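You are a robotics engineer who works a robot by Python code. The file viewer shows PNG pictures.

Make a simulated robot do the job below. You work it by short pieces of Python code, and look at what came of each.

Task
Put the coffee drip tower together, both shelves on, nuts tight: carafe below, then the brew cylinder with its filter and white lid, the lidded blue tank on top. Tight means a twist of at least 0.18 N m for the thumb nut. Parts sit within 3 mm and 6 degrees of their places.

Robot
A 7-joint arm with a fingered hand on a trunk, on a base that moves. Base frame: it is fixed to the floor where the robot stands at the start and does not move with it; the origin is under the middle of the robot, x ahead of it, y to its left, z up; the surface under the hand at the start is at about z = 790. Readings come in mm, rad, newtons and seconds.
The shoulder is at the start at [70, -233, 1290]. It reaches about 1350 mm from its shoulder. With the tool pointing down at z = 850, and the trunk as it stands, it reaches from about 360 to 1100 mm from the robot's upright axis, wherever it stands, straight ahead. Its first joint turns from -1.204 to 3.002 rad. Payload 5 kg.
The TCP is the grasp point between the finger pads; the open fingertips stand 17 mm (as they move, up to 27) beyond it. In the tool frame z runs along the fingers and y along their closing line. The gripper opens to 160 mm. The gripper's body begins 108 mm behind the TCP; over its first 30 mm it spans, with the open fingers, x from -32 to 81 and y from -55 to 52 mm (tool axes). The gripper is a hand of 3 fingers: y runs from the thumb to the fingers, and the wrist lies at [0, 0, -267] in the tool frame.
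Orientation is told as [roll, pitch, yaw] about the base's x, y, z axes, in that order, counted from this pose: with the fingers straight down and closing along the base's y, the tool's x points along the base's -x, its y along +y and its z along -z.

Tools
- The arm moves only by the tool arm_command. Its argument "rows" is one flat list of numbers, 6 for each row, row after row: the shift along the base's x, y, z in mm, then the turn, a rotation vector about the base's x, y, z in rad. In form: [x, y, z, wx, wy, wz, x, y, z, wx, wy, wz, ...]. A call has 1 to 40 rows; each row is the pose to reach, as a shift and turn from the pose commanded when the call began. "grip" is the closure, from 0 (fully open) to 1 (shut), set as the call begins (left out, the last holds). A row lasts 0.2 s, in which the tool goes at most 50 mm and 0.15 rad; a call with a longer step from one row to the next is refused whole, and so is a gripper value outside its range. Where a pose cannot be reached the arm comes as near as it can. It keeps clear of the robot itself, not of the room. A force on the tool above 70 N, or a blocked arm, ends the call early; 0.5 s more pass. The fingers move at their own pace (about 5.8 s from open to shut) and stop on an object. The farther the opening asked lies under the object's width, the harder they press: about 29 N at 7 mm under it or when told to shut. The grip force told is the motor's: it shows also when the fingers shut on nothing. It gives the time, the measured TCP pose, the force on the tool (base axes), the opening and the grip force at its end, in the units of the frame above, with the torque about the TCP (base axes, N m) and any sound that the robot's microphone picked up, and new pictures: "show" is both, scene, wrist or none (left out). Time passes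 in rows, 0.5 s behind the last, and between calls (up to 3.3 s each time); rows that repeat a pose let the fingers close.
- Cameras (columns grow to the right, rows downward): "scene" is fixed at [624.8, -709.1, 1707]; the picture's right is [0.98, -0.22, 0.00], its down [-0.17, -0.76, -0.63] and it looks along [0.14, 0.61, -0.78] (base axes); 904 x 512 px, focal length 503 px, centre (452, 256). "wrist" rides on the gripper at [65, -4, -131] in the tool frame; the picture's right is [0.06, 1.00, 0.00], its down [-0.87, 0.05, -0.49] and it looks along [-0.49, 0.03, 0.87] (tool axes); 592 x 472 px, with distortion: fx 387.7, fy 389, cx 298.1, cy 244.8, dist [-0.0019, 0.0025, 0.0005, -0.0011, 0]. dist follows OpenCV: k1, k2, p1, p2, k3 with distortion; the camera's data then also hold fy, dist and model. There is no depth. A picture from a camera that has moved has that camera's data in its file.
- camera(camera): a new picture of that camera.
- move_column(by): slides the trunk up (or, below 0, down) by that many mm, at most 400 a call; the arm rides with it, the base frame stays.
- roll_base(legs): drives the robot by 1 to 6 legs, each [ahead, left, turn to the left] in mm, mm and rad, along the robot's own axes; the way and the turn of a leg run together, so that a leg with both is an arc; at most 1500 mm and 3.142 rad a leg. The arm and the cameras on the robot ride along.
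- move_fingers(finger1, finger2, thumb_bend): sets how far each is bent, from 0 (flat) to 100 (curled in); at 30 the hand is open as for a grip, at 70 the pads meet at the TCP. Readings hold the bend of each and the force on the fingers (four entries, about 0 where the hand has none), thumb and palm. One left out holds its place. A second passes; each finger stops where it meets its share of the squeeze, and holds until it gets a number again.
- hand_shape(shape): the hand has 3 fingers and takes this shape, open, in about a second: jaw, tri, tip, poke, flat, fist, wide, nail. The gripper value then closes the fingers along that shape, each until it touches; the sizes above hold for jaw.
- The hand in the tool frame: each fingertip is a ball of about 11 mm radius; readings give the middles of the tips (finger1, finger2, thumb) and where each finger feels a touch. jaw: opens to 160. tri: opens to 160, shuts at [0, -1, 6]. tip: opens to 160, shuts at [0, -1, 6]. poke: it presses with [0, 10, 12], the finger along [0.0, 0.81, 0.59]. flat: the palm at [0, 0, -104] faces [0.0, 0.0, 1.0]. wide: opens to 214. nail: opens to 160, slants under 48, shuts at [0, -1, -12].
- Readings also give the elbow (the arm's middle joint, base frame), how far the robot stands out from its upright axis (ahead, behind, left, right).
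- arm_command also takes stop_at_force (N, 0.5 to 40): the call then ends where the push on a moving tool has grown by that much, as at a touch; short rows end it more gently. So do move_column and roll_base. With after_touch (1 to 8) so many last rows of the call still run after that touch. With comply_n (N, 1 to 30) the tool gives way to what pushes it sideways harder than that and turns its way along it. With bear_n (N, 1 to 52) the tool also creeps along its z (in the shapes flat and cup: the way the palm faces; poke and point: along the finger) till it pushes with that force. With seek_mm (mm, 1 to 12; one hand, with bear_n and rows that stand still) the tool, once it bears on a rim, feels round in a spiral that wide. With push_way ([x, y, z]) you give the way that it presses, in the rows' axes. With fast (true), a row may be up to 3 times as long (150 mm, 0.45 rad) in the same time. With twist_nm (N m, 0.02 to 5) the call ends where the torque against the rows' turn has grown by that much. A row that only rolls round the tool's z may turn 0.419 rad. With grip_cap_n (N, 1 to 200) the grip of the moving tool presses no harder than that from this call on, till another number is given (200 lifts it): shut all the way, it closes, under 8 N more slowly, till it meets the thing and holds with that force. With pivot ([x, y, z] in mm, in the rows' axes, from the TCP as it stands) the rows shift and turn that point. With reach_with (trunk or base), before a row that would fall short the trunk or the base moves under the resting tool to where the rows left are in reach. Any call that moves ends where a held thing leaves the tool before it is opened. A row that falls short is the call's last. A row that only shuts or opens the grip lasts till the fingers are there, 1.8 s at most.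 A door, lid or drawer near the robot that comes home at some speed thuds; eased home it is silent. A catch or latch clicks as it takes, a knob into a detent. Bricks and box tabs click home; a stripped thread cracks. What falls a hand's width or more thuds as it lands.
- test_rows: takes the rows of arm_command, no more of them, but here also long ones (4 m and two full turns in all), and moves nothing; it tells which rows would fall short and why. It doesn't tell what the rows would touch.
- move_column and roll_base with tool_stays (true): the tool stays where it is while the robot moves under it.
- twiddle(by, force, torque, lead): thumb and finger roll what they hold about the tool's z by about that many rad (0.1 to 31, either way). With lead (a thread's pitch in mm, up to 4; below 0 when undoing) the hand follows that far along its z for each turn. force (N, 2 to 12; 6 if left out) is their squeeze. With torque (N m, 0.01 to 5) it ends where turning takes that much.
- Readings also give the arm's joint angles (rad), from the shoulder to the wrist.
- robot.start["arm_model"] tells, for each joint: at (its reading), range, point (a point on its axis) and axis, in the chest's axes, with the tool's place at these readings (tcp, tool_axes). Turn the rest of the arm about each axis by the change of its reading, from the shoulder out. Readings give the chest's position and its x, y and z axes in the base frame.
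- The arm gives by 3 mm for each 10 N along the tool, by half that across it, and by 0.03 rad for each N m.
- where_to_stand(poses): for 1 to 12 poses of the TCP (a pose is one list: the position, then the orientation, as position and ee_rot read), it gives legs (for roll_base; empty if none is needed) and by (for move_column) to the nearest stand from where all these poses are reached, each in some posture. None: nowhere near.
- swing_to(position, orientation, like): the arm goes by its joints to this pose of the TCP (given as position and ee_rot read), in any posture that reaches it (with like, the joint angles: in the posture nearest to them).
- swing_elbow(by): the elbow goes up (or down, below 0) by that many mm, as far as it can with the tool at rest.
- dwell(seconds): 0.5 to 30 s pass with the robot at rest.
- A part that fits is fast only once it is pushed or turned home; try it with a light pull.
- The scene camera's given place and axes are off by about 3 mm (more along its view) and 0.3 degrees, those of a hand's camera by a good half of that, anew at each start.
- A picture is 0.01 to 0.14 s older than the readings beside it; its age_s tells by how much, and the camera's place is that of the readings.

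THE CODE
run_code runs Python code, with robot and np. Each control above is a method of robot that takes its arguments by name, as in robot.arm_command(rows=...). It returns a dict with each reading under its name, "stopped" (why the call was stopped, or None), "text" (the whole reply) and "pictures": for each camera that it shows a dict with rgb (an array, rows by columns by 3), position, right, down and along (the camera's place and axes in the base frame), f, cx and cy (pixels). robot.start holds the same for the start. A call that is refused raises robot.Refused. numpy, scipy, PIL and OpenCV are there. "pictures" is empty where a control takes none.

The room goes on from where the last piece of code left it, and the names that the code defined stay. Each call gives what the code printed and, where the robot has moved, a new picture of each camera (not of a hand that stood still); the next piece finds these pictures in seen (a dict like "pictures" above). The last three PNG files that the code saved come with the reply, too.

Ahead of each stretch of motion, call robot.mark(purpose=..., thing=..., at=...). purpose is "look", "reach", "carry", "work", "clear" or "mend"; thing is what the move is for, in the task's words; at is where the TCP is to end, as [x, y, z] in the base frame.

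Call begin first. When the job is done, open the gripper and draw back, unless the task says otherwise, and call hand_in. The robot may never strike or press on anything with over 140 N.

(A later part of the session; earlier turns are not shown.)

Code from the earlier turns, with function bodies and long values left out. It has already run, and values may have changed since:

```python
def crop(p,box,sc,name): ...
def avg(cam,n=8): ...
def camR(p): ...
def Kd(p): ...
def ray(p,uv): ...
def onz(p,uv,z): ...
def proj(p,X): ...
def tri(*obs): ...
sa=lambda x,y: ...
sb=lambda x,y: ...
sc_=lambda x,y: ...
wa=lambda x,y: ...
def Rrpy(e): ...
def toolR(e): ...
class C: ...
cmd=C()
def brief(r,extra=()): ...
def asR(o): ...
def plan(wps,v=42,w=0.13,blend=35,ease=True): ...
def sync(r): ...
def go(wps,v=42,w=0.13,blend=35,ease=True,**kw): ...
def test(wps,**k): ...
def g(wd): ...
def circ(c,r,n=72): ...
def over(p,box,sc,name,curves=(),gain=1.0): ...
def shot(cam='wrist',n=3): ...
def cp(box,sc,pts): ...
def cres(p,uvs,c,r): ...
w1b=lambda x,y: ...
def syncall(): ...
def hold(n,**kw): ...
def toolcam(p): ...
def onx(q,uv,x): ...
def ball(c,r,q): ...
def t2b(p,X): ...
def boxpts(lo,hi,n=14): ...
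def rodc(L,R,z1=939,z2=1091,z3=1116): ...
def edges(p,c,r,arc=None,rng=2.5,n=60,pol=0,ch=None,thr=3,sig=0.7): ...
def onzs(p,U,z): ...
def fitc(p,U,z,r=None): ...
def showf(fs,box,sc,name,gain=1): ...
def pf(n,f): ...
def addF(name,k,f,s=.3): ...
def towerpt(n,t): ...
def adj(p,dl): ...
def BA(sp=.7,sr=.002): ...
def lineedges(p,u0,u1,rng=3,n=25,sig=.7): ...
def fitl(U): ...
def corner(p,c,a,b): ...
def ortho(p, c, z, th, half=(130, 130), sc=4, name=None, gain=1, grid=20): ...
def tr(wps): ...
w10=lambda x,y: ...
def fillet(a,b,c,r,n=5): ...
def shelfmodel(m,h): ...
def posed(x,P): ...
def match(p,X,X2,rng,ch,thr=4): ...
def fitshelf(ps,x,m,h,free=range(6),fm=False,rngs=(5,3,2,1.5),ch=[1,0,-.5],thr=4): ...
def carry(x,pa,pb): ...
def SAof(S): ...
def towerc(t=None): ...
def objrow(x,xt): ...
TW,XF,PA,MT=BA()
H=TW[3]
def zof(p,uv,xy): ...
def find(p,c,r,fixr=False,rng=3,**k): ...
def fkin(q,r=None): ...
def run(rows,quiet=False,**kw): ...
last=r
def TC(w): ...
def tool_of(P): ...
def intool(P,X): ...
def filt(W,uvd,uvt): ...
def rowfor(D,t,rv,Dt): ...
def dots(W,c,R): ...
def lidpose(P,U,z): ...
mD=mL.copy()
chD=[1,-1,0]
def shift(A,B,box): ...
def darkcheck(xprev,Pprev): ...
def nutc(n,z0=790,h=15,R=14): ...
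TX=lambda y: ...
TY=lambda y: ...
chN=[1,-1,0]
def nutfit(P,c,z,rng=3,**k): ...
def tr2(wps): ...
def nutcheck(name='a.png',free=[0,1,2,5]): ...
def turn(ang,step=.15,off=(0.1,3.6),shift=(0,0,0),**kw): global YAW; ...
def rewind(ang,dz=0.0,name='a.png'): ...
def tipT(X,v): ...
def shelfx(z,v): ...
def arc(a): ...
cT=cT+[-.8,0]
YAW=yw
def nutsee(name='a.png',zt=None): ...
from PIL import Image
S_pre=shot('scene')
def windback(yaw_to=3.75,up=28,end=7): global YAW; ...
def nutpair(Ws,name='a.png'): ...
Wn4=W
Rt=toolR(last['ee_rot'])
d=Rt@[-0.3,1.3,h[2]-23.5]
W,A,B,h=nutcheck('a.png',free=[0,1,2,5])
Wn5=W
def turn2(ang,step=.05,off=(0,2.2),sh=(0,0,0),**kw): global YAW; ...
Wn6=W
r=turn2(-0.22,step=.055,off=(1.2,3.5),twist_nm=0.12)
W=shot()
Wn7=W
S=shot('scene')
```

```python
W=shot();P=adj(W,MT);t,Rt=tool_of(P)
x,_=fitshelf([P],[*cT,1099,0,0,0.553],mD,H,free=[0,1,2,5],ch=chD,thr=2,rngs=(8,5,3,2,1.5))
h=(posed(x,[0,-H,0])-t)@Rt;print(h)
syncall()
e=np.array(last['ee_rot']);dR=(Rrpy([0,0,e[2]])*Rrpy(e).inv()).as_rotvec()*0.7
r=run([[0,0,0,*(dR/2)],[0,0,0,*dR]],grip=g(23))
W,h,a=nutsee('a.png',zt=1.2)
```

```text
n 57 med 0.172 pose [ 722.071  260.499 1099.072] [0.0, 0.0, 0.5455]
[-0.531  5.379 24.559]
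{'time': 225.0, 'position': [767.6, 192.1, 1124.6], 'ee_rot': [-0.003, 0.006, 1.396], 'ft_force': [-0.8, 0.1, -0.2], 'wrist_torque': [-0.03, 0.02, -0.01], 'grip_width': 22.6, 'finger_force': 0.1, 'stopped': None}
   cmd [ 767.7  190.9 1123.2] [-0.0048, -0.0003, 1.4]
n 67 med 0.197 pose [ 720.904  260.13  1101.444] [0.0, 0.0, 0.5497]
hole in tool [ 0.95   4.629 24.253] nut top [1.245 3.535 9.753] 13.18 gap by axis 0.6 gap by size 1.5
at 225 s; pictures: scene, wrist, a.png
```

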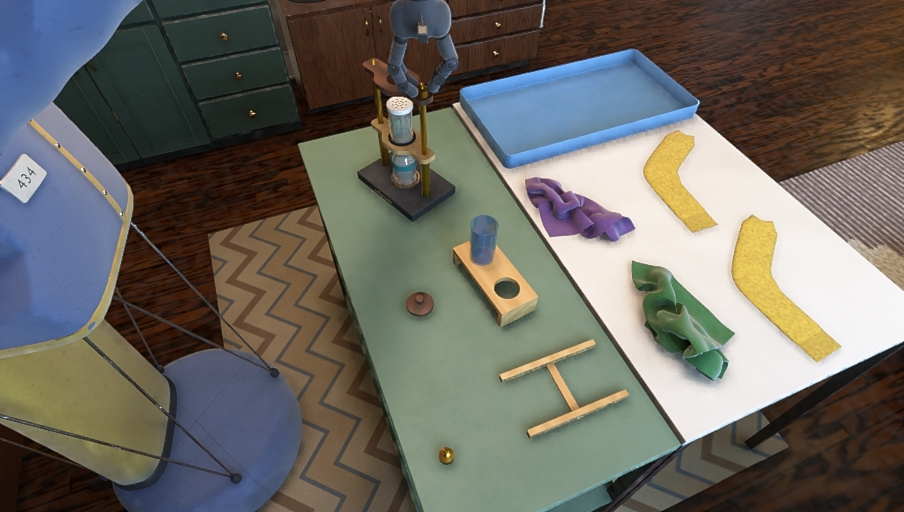

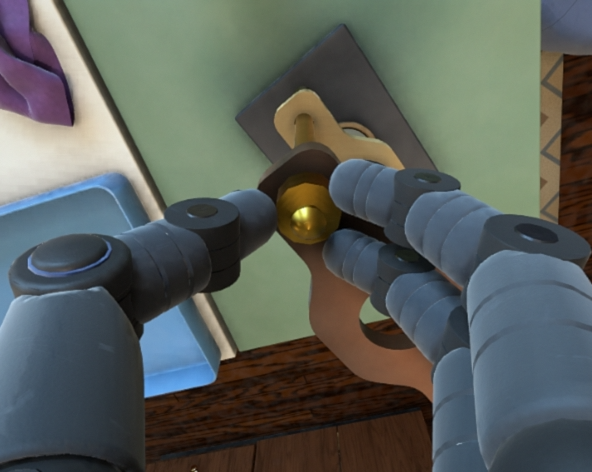

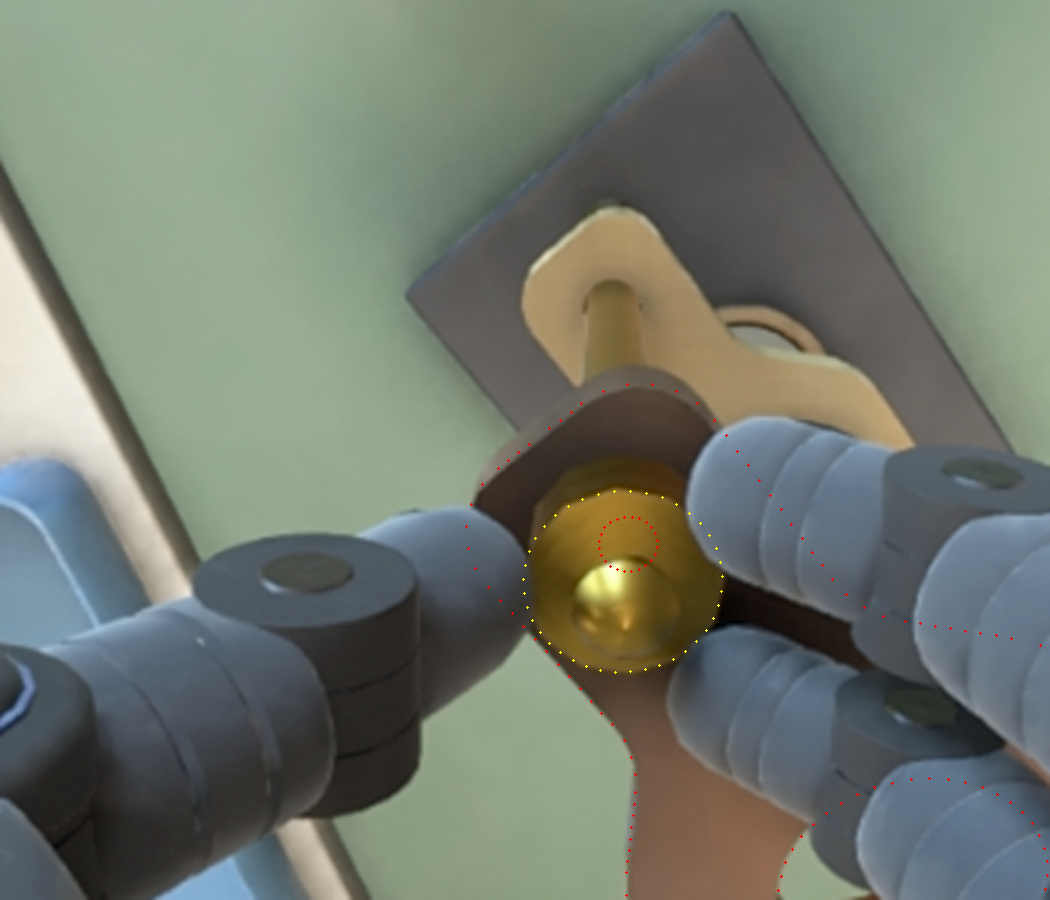

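```python
Rt=toolR(last['ee_rot']);d=Rt@[1.2,0.3,2.4]
r=run([[*d,0,0,0]],quiet=True);print(r['position'],r['ft_force'],r['fingertips'],r.get('touch'))
r=hold(1,grip=1.0,grip_cap_n=200)
print(r['fingertips'],r.get('touch'),r['finger forces'])
W,A,B,h=nutcheck('a.png',free=[0,1,2,5]);Wn8=W
```

```text
[767.9, 192.0, 1122.1] [0.4, 0.6, 0.9] [[14.8, 22.0, 6.8], [-15.3, 22.3, 7.4], [-0.2, -21.5, 4.4]] [None, [-18.6, 20.6, 19.5], [0.0, -8.8, 4.0]]
{'time': 226.9, 'position': [766.5, 190.8, 1121.0], 'ee_rot': [0.0, 0.006, 1.393], 'ft_force': [-1.9, 1.5, 0.0], 'wrist_torque': [0.02, 0.05, -0.04], 'grip_width': 18.0, 'finger_force': 28.9, 'stopped': None}
   cmd [ 767.2    189.755 1120.806] [-0.0048, -0.0003, 1.4]
  !! mean force: [-1.22, 0.81, 0.57]
[[14.7, 18.0, 5.3], [-14.1, 17.2, 5.8], [0.8, -18.3, 2.9]] [[10.9, 12.0, 5.0], [-10.3, 11.2, 5.7], [0.8, -9.8, 4.5]] [12.6, 13.9, 0.0, 0.0, 23.5, 0.1]
n 58 med 0.133 pose [ 719.91   260.077 1099.453] [0.0, 0.0, 0.5481]
nut top(tool) [1.144 3.059 5.4  ] bottom [ 1.351  2.161 18.7  ] 0.10974730239617436 0.14169348705877738
hole [ 761.514  191.928 1099.453] top-hole [ 1.027 -1.238 15.94 ] bottom-hole [ 1.852 -1.67   2.641] hole in tool [ 0.018  4.276 21.335]
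at 227 s; pictures: scene, wrist, a.png
```

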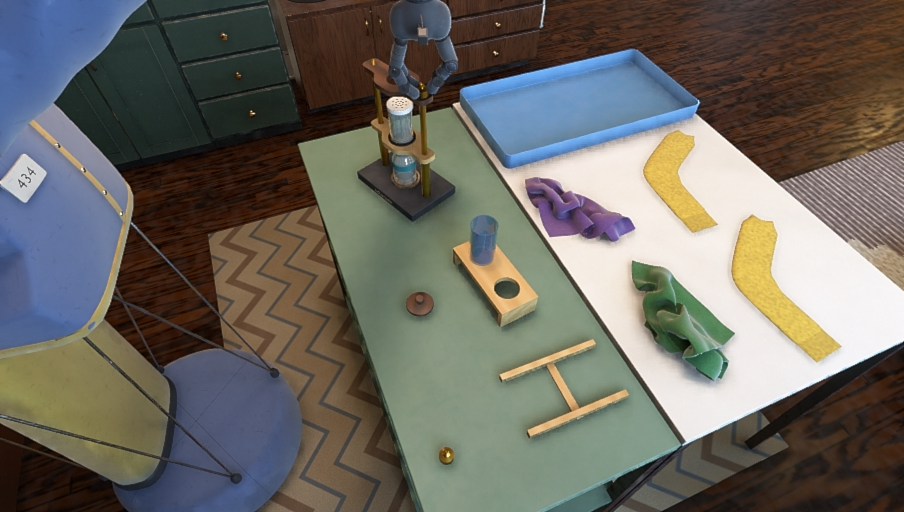

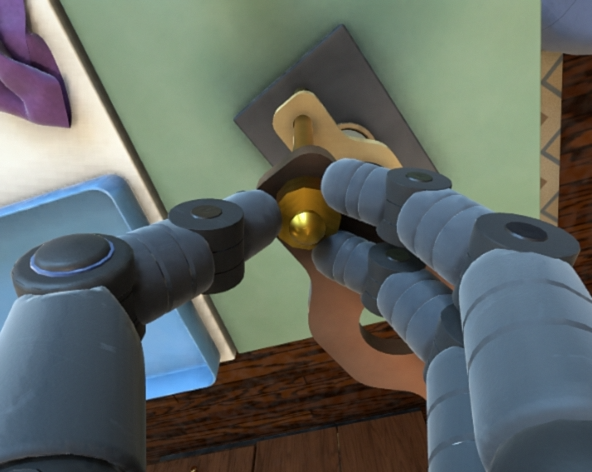

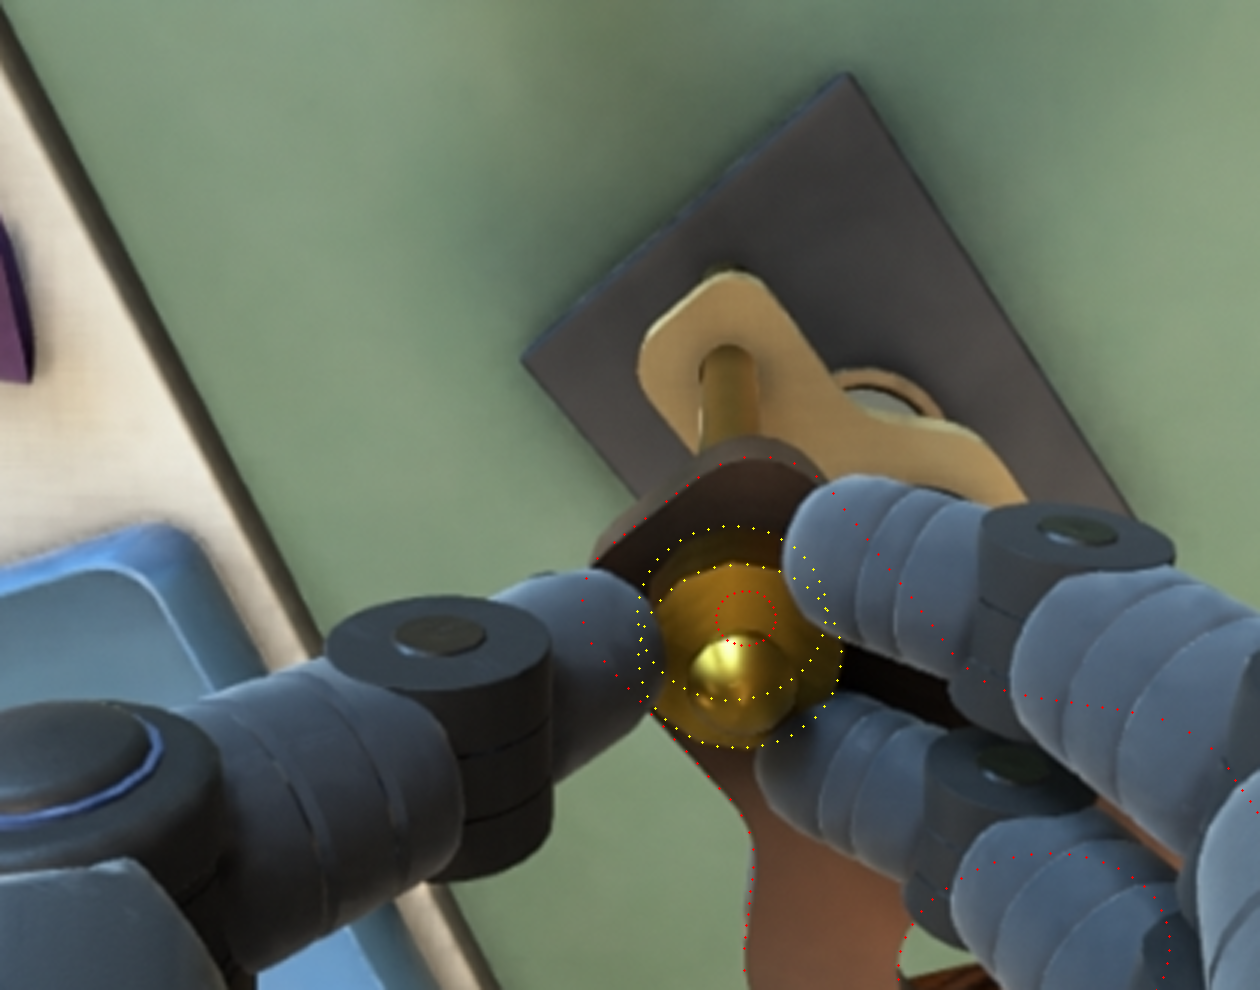

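```python
r=turn2(-0.42,step=.07,off=(0.2,3.1),sh=(-0.3,0.2,0),twist_nm=0.33)
W=shot();Wn9=W;nutpair([Wn8,Wn9])
S=shot('scene');print(shift(S_pre,S,(355,150,460,222)))
```

```text
{'time': 228.9, 'position': [766.1, 190.3, 1120.6], 'ee_rot': [-0.003, -0.003, 1.131], 'ft_force': [1.9, 1.4, 0.6], 'wrist_torque': [0.03, -0.01, 0.24], 'grip_width': 17.4, 'finger_force': 29.2, 'stopped': 'stopped in row 5: the torque grew by the amount asked; the commanded pose is now the measured one'}
   cmd [ 766.1  190.3 1120.6] [-0.003, -0.003, 1.131]
turned -0.262 YAW 1.132 [2.171, -0.058, -2.093, 1.436, -1.098, 0.672, 0.363]
[[14.8, 17.3, 4.8], [-14.1, 17.2, 5.8], [0.7, -18.8, 2.9]] [[9.8, 11.0, 5.5], [-10.1, 12.3, 6.7], [1.4, -9.8, 3.8]] [18.7, 15.8, 0.1, 0.0, 27.3, 0.1]
(array([ 0.02, -0.  ], dtype=float32), 0.999)
at 229 s; pictures: scene, wrist, a.png
```

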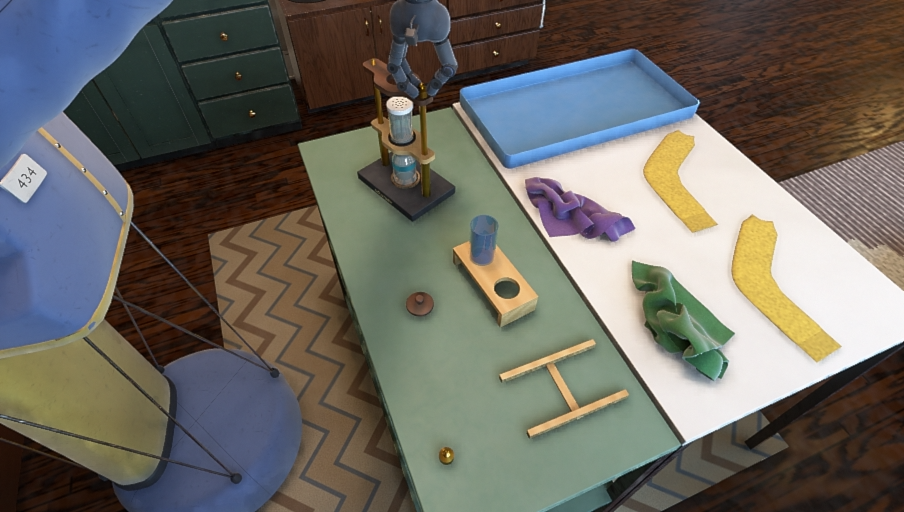

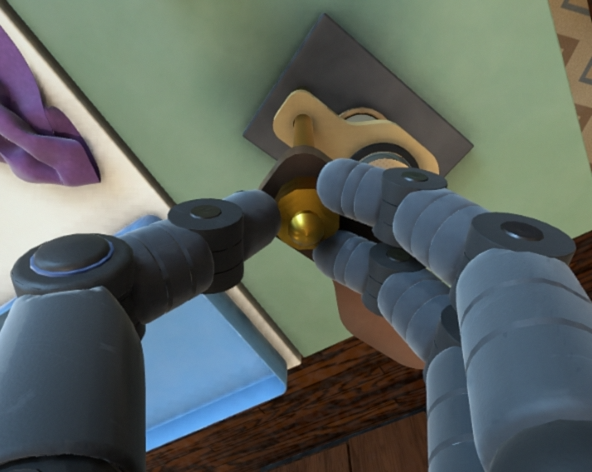

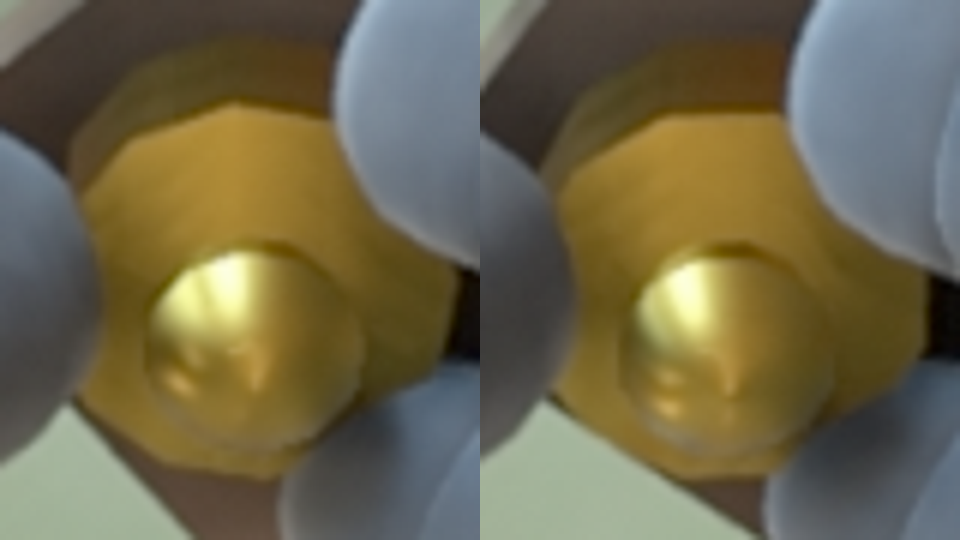

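```python
PS=SAof(S);print(onz(PS,[446.5,456.5],800), proj(PS,np.array([[682,-440,802.5],[682,-440,790],[682,-440,818]])))
syncall();p=cmd.p.copy();yw=1.13
n2=np.array([682,-440.]);tg=np.r_[n2-3*TY(yw)[:2],850]
wps=[([p[0],p[1],1185],yw),([tg[0]+20,tg[1]+170,1010],yw),([tg[0],tg[1],900],yw),(tg,yw)]
wps=[([p[0],p[1],1185],yw),([p[0]-15,p[1]-110,1165],yw),([tg[0],tg[1],905],yw),(tg,yw)]
rows=plan(wps,blend=45);rows=np.r_[[[0,0,.5,0,0,0],[0,0,2,0,0,0],[0,0,6,0,0,0]],rows];print(len(rows),rows[:6].round(1))
print(robot.test_rows(rows=[float(v) for v in rows.ravel()])['text'])
```

```text
[ 680.901 -442.2    800.   ] [[446.854 454.649]
 [446.853 456.882]
 [446.855 451.811]]
24 [[  0.    0.    0.5   0.    0.    0. ]
 [  0.    0.    2.    0.    0.    0. ]
 [  0.    0.    6.    0.    0.    0. ]
 [  0.    0.   16.5  -0.    0.   -0. ]
 [ -0.6  -4.6  48.7  -0.    0.   -0. ]
 [ -5.8 -42.7  56.6  -0.    0.   -0. ]]
every row is in reach
fingertips at the last pose, as now bent (base frame): [[663.0, -447.0, 845.0], [676.0, -420.0, 844.0], [702.0, -450.0, 847.0]]
at 229 s; pictures: scene, wrist
```

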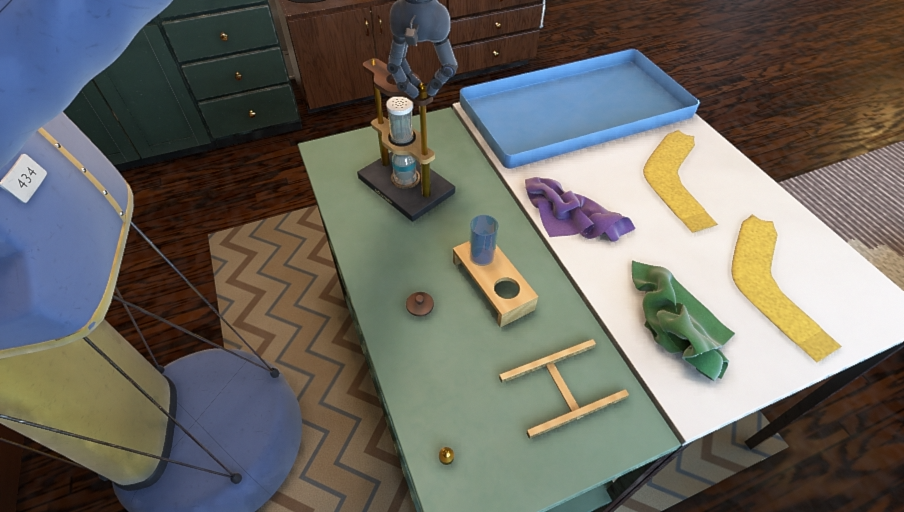

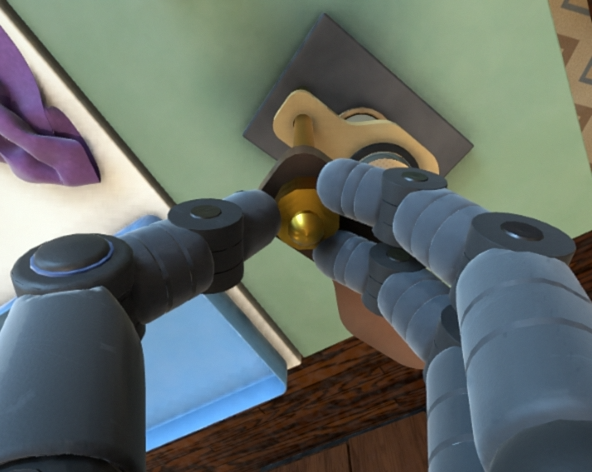

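```python
wps=[([p[0],p[1],1200],yw),([p[0]-15,p[1]-110,1175],yw),([tg[0],tg[1],905],yw),(tg,yw)]
rows=plan(wps,blend=38);rows=np.r_[[[0,0,.5,0,0,0],[0,0,2,0,0,0],[0,0,6,0,0,0]],rows]
robot.mark(purpose='reach',thing='thumb nut',at=[float(tg[0]),float(tg[1]),808.])
r=run(rows,grip=g(38),grip_cap_n=14);YAW=yw
W=shot();P=adj(W,MT);S=shot('scene');Sn1done=S
f=nutfit(P,n2,802.5,rng=8);f=nutfit(P,f['c'],802.5);print(intool(P,f['c']))
over(P,(200,80,400,280),4,'a.png',[circ(f['c'],f['r'],40)])
Image.fromarray(S['rgb']).crop((340,40,480,230)).resize((700,950),Image.BICUBIC).save('s.png');print(shift(S_pre,S,(355,150,460,222)))
```

```text
{'time': 235.2, 'position': [684.5, -439.8, 848.9], 'ee_rot': [0.002, 0.006, 1.115], 'ft_force': [-0.3, 0.6, 0.0], 'wrist_torque': [-0.04, -0.04, 0.02], 'grip_width': 38.6, 'finger_force': 0.1, 'stopped': None}
   cmd [ 684.713 -441.28   850.   ] [0.0, 0.0, 1.13]
nut [ 679.628 -439.805  802.5  ] 13.15 0.1 60
nut [ 679.621 -439.806  802.5  ] 13.15 0.09 60
[ 0.532  3.308 46.031]
(array([-0.13, -0.36], dtype=float32), 0.95)
at 235 s; pictures: scene, wrist, a.png, s.png
```

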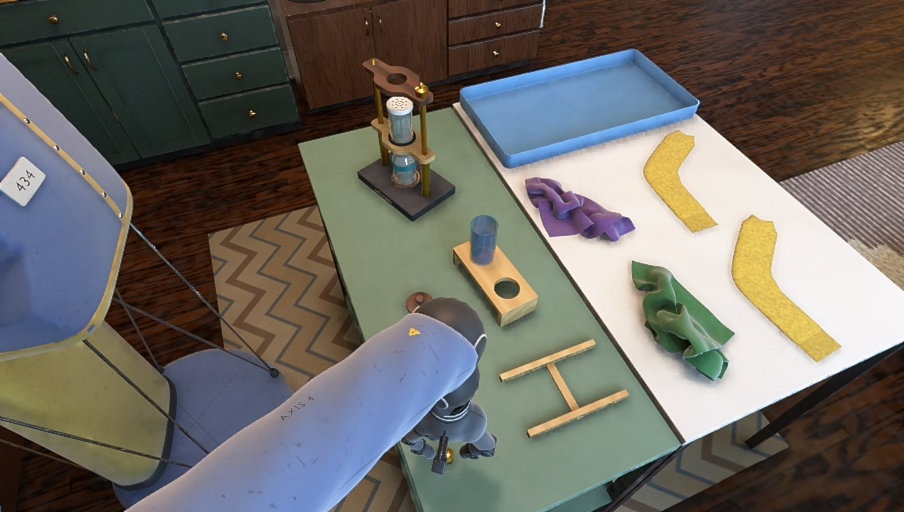

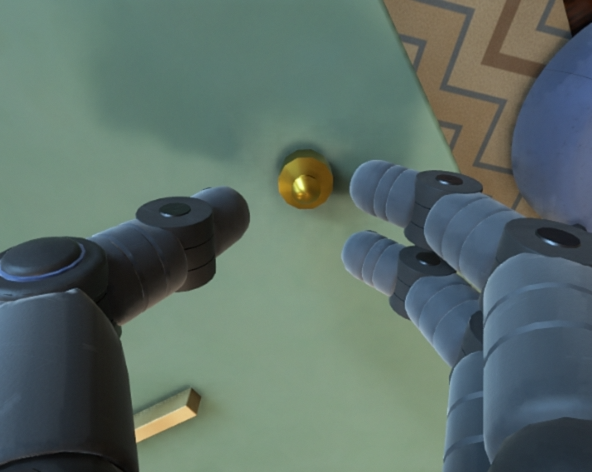

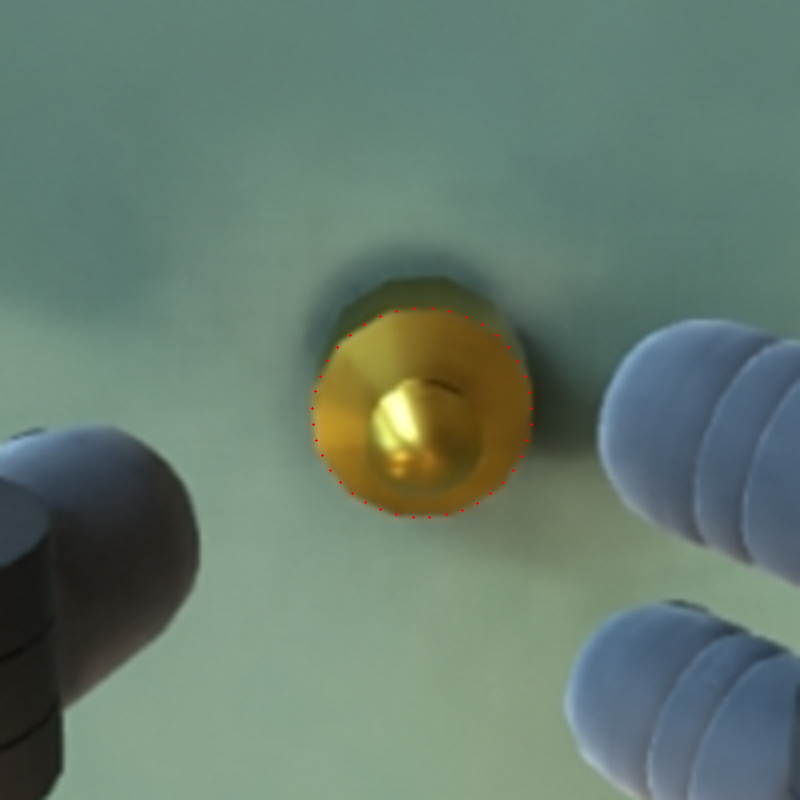

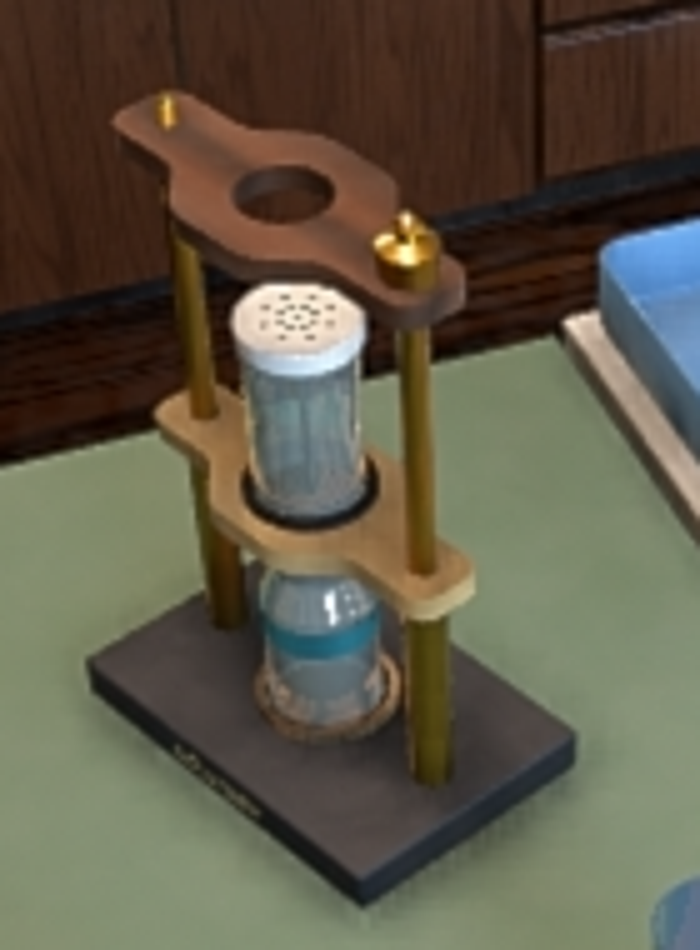

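```python
syncall();Rt=toolR(last['ee_rot']);d=Rt@[0.5,0.3,0];d[2]=0
e=np.array(last['ee_rot']);dR=(Rrpy([0,0,e[2]])*Rrpy(e).inv()).as_rotvec()
zs=[-5,-10,-15,-20,-25,-30,-34,-37,-39,-40]
r=run([[d[0],d[1],z,*dR] for z in zs],stop_at_force=2.5)
W=shot();q=TC(W);a=find(q,[0,3,6],13.1,rng=6,pol=-1,ch=chN,thr=1.5);print(a['c'],a['r'],r.get('touch'),r['fingertips'])
if abs(a['c'][0])<2.5 and abs(a['c'][1]-3)<2.5:
    r=hold(1,grip=g(4),grip_cap_n=14);print(r['fingertips'],r.get('touch'),r['finger forces'])
    W=shot();q=TC(W)
    a=find(q,[0,3,5.4],13.1,rng=6,pol=-1,ch=chN,thr=1.5,arc=[(50,150),(200,320)],fixr=True)
    b=find(q,[*a['c'][:2],18.7],13.1,rng=4,pol=1,ch=[0,0,1],thr=1,arc=[(65,160)],fixr=True);print(a['c'],b['c'])
    over(q,(230,140,390,290),6,'a.png',[circ(a['c'],13.1,40),circ(b['c'],13.1,40)])
```

```text
{'time': 237.4, 'position': [684.0, -441.3, 809.5], 'ee_rot': [0.004, -0.005, 1.115], 'ft_force': [0.4, -0.4, 1.3], 'wrist_torque': [-0.05, 0.0, -0.06], 'grip_width': 38.6, 'finger_force': 0.1, 'stopped': None}
   cmd [ 684.011 -440.117  808.9  ] [0.0, 0.0, 1.115]
[1.133 4.377 6.   ] 12.96627393693082 None [[14.8, 28.9, 6.6], [-14.8, 30.2, 6.3], [-0.8, -30.9, 3.8]]
{'time': 239.1, 'position': [684.0, -441.2, 809.4], 'ee_rot': [0.004, -0.005, 1.115], 'ft_force': [0.0, 1.2, 1.1], 'wrist_torque': [-0.02, 0.0, 0.04], 'grip_width': 16.1, 'finger_force': 11.2, 'stopped': None}
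   cmd [ 684.011 -440.117  808.9  ] [0.0, 0.0, 1.115]
  !! mean force: [-0.17, 0.16, 0.26]
[[14.8, 17.8, 5.7], [-15.0, 18.2, 7.3], [0.2, -19.5, 4.2]] [[8.7, 11.8, 6.3], [-10.0, 13.4, 6.6], [2.0, -9.9, 5.1]] [4.3, 5.3, 0.0, 0.0, 9.5, 0.0]
[1.563 3.067 5.4  ] [ 1.741  2.808 18.7  ]
at 239 s; pictures: scene, wrist, a.png
```

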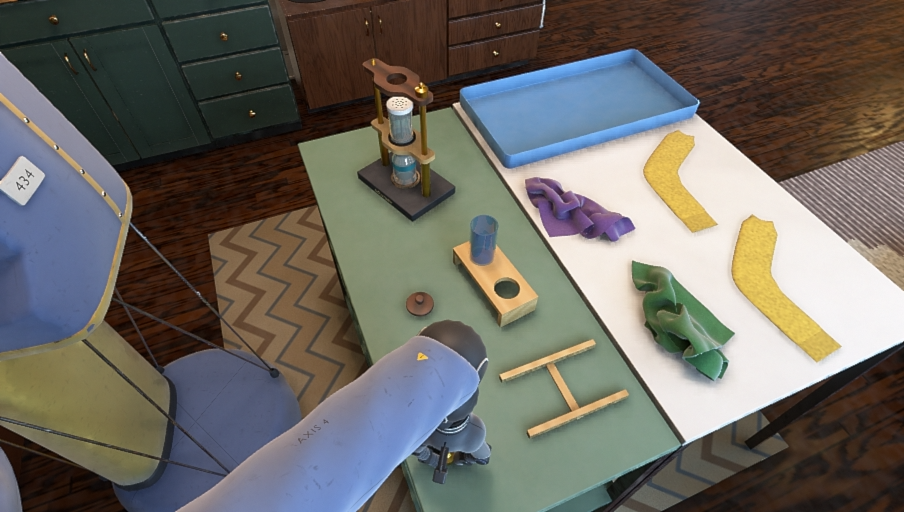

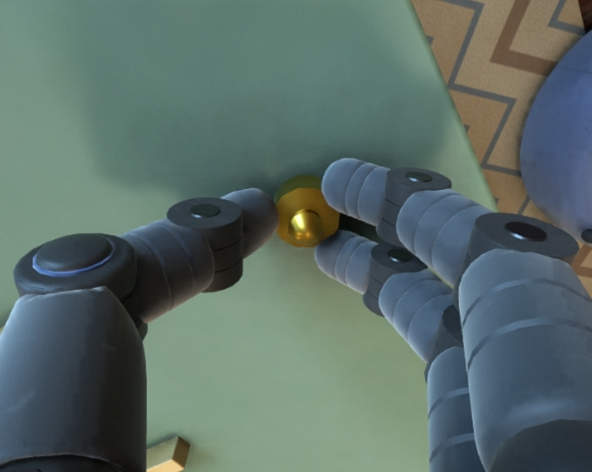

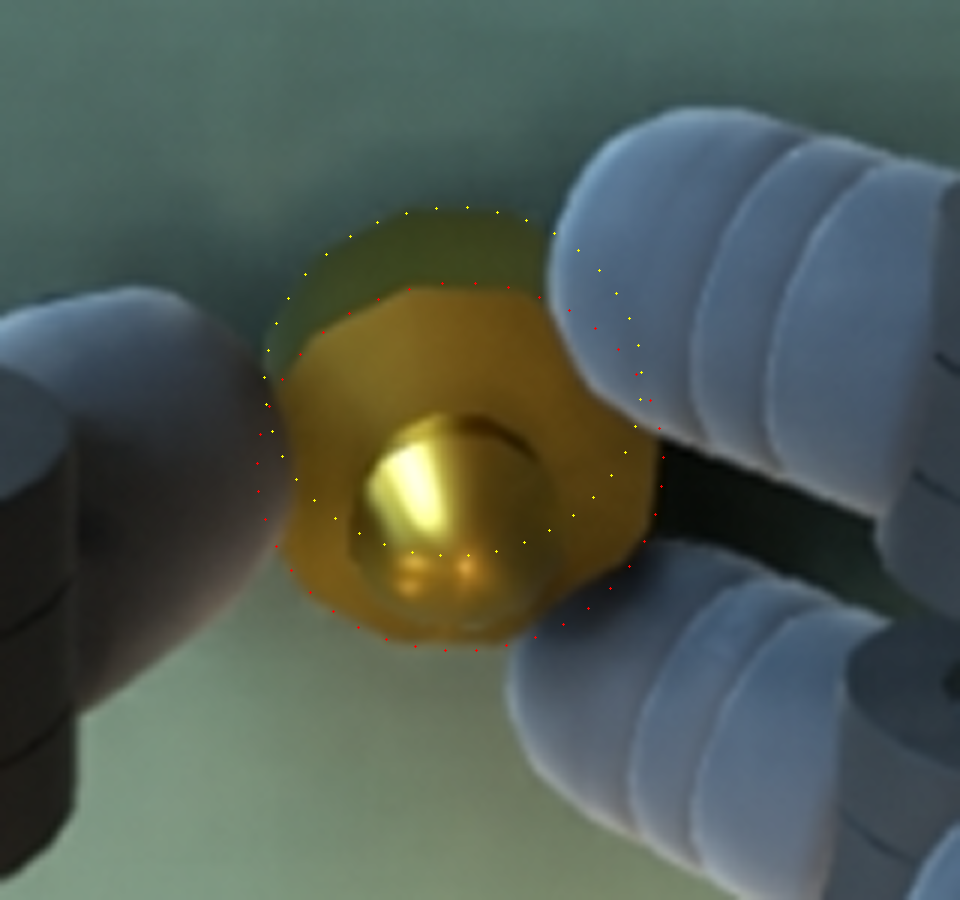

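```python
syncall();p=cmd.p.copy();y1=2.9;rL=np.array([679.0,328.0])
tg=np.r_[rL-3.15*TY(y1)[:2]-0.5*TX(y1)[:2],1186]
wps=[([p[0],p[1],900],1.115),([p[0],-130,1130],1.8),([tg[0],120,1215],2.4),([tg[0],tg[1],1215],y1),(tg,y1)]
rows=plan(wps,v=38,blend=45);rows=np.r_[[[0,0,5,0,0,0]],rows];print(len(rows))
t_=robot.test_rows(rows=[float(v) for v in rows.ravel()])['text'];print(t_)
assert t_.startswith('every')
robot.mark(purpose='carry',thing='thumb nut',at=[float(tg[0]),float(tg[1]),1131.])
r=run(rows);YAW=y1;print(r['joint angles'],r['fingertips'],r.get('touch'))
W,A,B,h=nutcheck('a.png');Wm1=W
```

```text
29
every row is in reach
fingertips at the last pose, as now bent (base frame): [[690.0, 310.0, 1181.0], [661.0, 317.0, 1179.0], [685.0, 350.0, 1183.0]]
{'time': 246.2, 'position': [681.4, 330.1, 1188.6], 'ee_rot': [-0.003, 0.004, 2.905], 'ft_force': [0.0, 0.3, -1.6], 'wrist_torque': [-0.01, 0.02, 0.01], 'grip_width': 16.1, 'finger_force': 13.9, 'stopped': None}
   cmd [ 679.268  331.178 1186.   ] [0.0, 0.0, 2.9]
[2.269, -0.243, -1.986, 1.349, -1.127, 0.791, -1.279] [[14.8, 17.8, 5.7], [-15.0, 17.4, 6.0], [0.4, -19.0, 4.1]] [[8.9, 12.1, 5.8], [-8.9, 13.2, 6.2], [2.2, -9.8, 5.4]]
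n 125 med 0.204 pose [ 721.473  260.583 1100.297] [0.0, 0.0, 0.5555]
nut top(tool) [1.63  3.007 5.4  ] bottom [ 0.683  2.235 18.7  ] 0.11180558874750623 0.09478531299094684
hole [ 679.364  328.421 1100.297] top-hole [ 1.26  -0.514 82.967] bottom-hole [ 0.556  0.465 69.666] hole in tool [ 0.071  2.904 88.364]
at 246 s; pictures: scene, wrist, a.png
```

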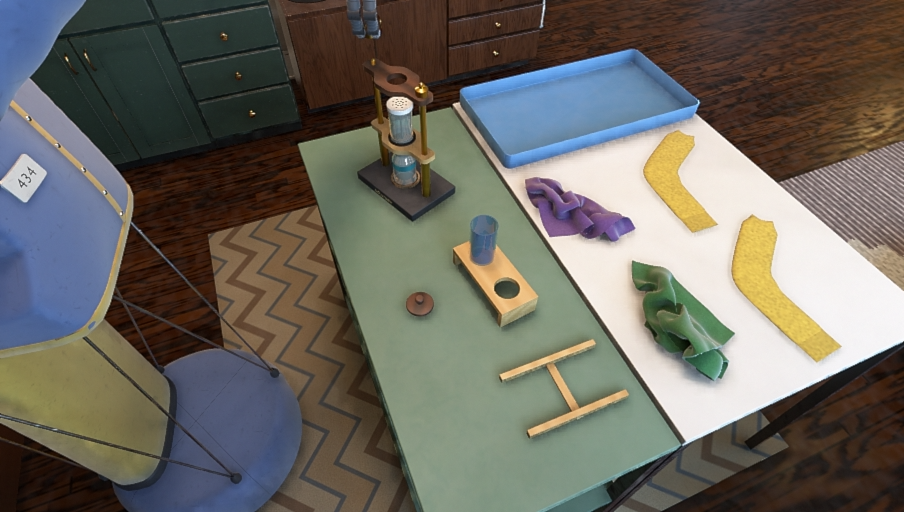

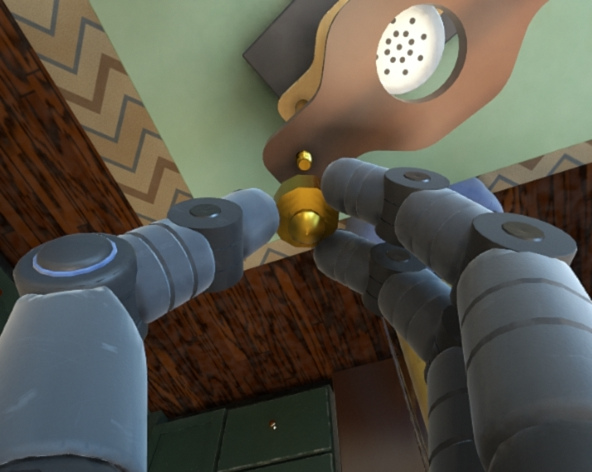

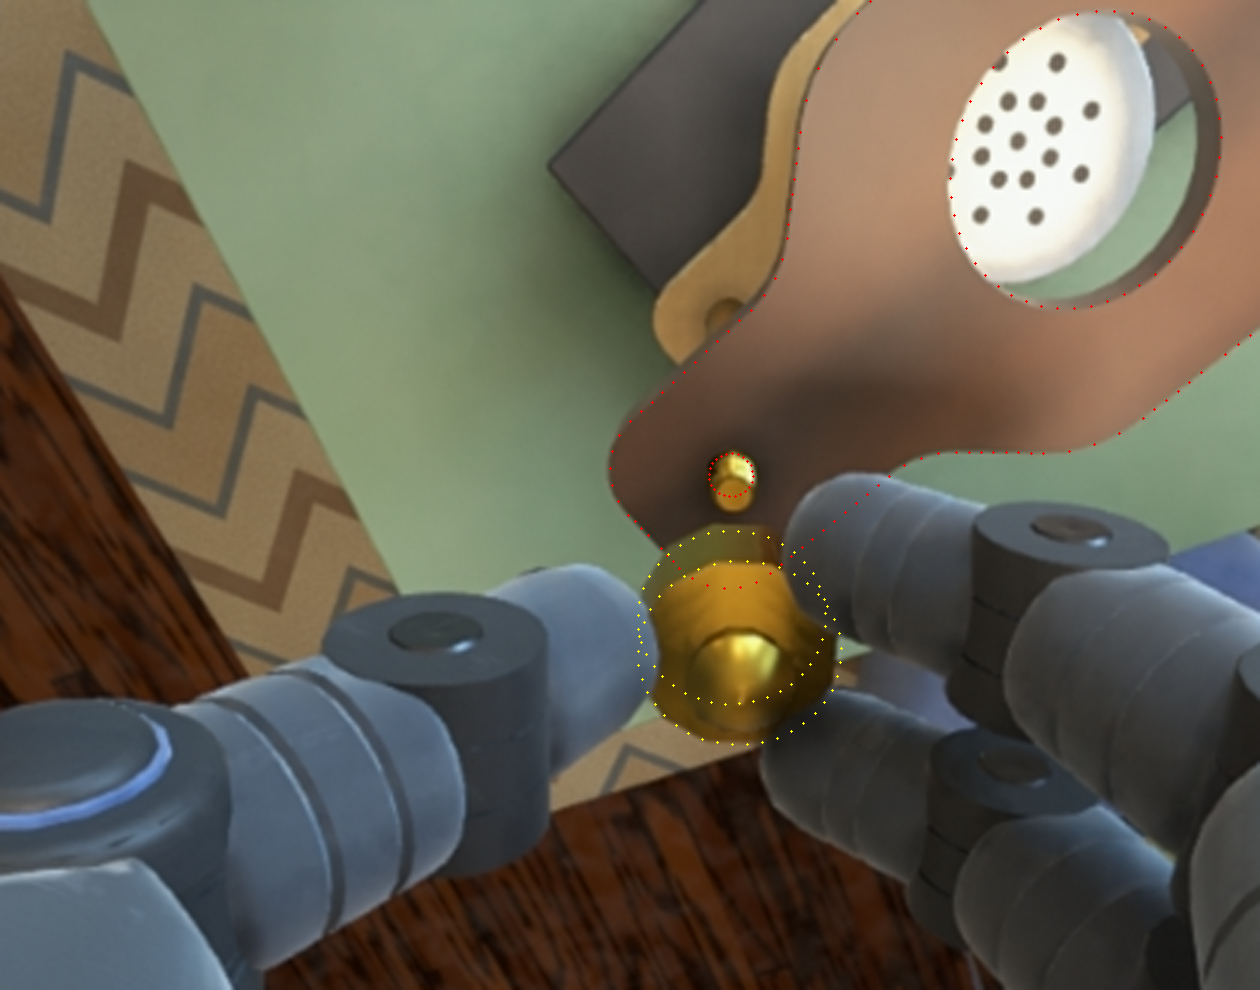

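```python
syncall();Rt=toolR(last['ee_rot']);d=Rt@[-0.5,-0.1,48]
r=run([[*(d*s),0,0,0] for s in (.25,.55,.8,.94,1)])
W,A,B,h=nutcheck('a.png');Wm2=W
```

```text
{'time': 248.3, 'position': [679.3, 331.4, 1137.9], 'ee_rot': [-0.003, 0.004, 2.905], 'ft_force': [-0.1, 0.1, -1.2], 'wrist_torque': [0.01, -0.05, 0.0], 'grip_width': 16.1, 'finger_force': 14.0, 'stopped': None}
   cmd [ 681.158  330.409 1140.599] [-0.003, 0.004, 2.905]
n 94 med 0.244 pose [ 720.847  261.19  1098.595] [0.0, 0.0, 0.5545]
nut top(tool) [1.667 3.006 5.4  ] bottom [ 2.675  1.978 18.7  ] 0.10886966194773251 0.12612734402759962
hole [ 678.809  329.072 1098.595] top-hole [ 0.536 -0.002 33.999] bottom-hole [ 1.791  0.806 20.705] hole in tool [ 1.083  3.258 39.397]
at 248 s; pictures: scene, wrist, a.png
```

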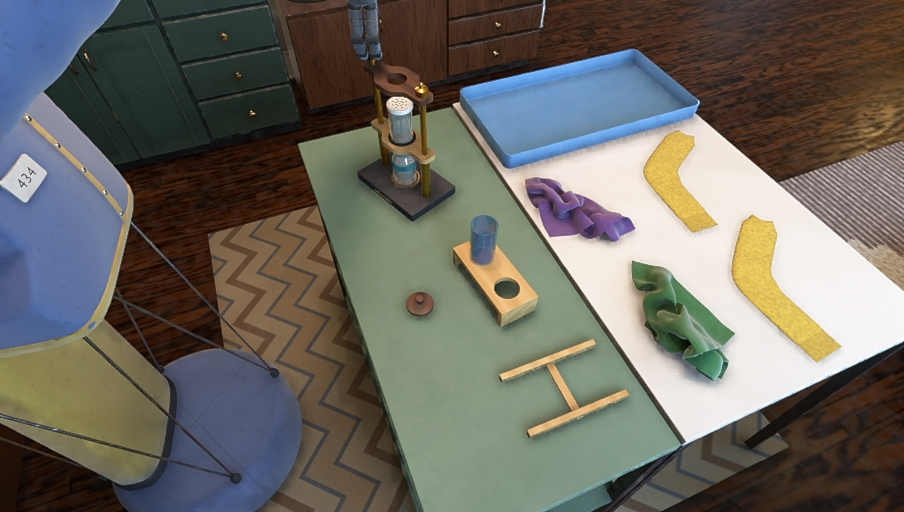

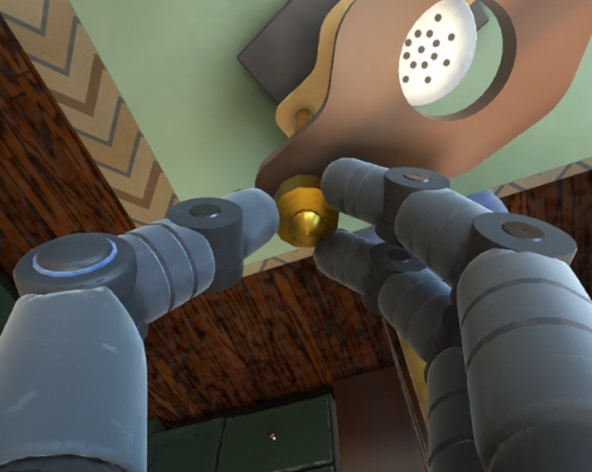

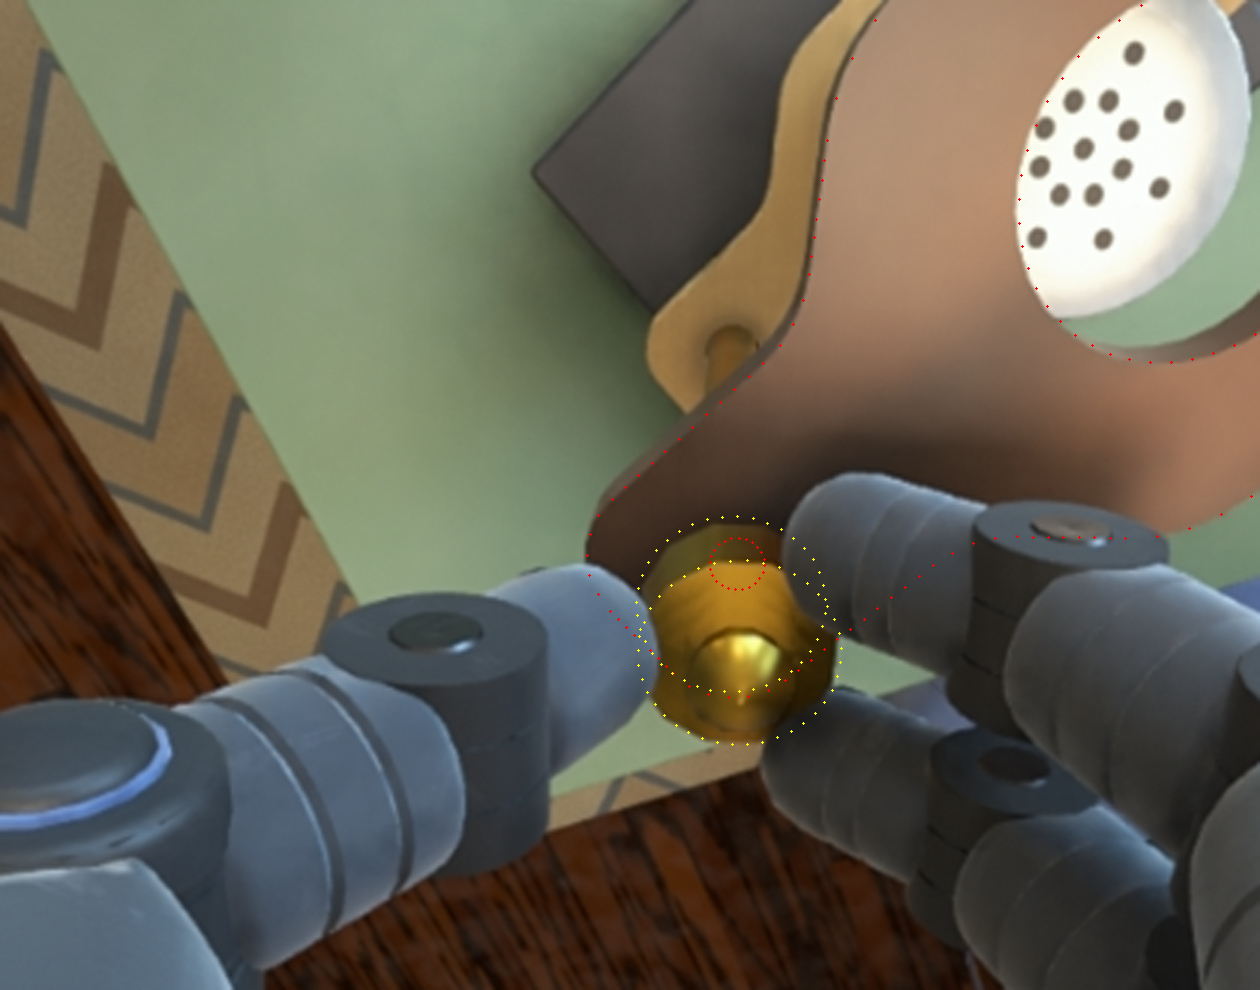

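```python
syncall();Rt=toolR(last['ee_rot']);d=Rt@[0.3,0.15,0];d[2]=0
r=run([[d[0],d[1],-z,0,0,0] for z in [2,3.5,4.7,5.9,7.1,8.3,9.5,10.7,11.9,13]],stop_at_force=3.0)
print(r['fingertips'],r.get('touch'),r['finger forces'])
W,A,B,h=nutcheck('a.png');Wm3=W
```

```text
{'time': 250.7, 'position': [678.7, 331.9, 1125.0], 'ee_rot': [-0.003, 0.002, 2.905], 'ft_force': [-1.8, -0.5, -1.0], 'wrist_torque': [-0.08, 0.07, -0.04], 'grip_width': 16.0, 'finger_force': 14.1, 'stopped': None}
   cmd [ 679.556  331.184 1124.9  ] [-0.003, 0.004, 2.905]
[[14.8, 17.8, 5.7], [-15.0, 17.4, 6.0], [0.4, -19.0, 4.1]] [[9.1, 12.7, 5.7], [-9.3, 12.9, 5.7], [2.2, -10.4, 4.4]] [6.0, 8.6, 0.0, 0.0, 11.6, 0.1]
n 97 med 0.111 pose [ 721.105  261.261 1099.491] [0.0, 0.0, 0.5559]
nut top(tool) [1.496 2.895 5.4  ] bottom [ 1.899  2.169 18.7  ] 0.0924025612863506 0.08760881270998055
hole [ 678.971  329.083 1099.491] top-hole [ 1.514 -0.577 20.676] bottom-hole [2.089 0.036 7.376] hole in tool [-0.132  2.69  26.074]
at 251 s; pictures: scene, wrist, a.png
```

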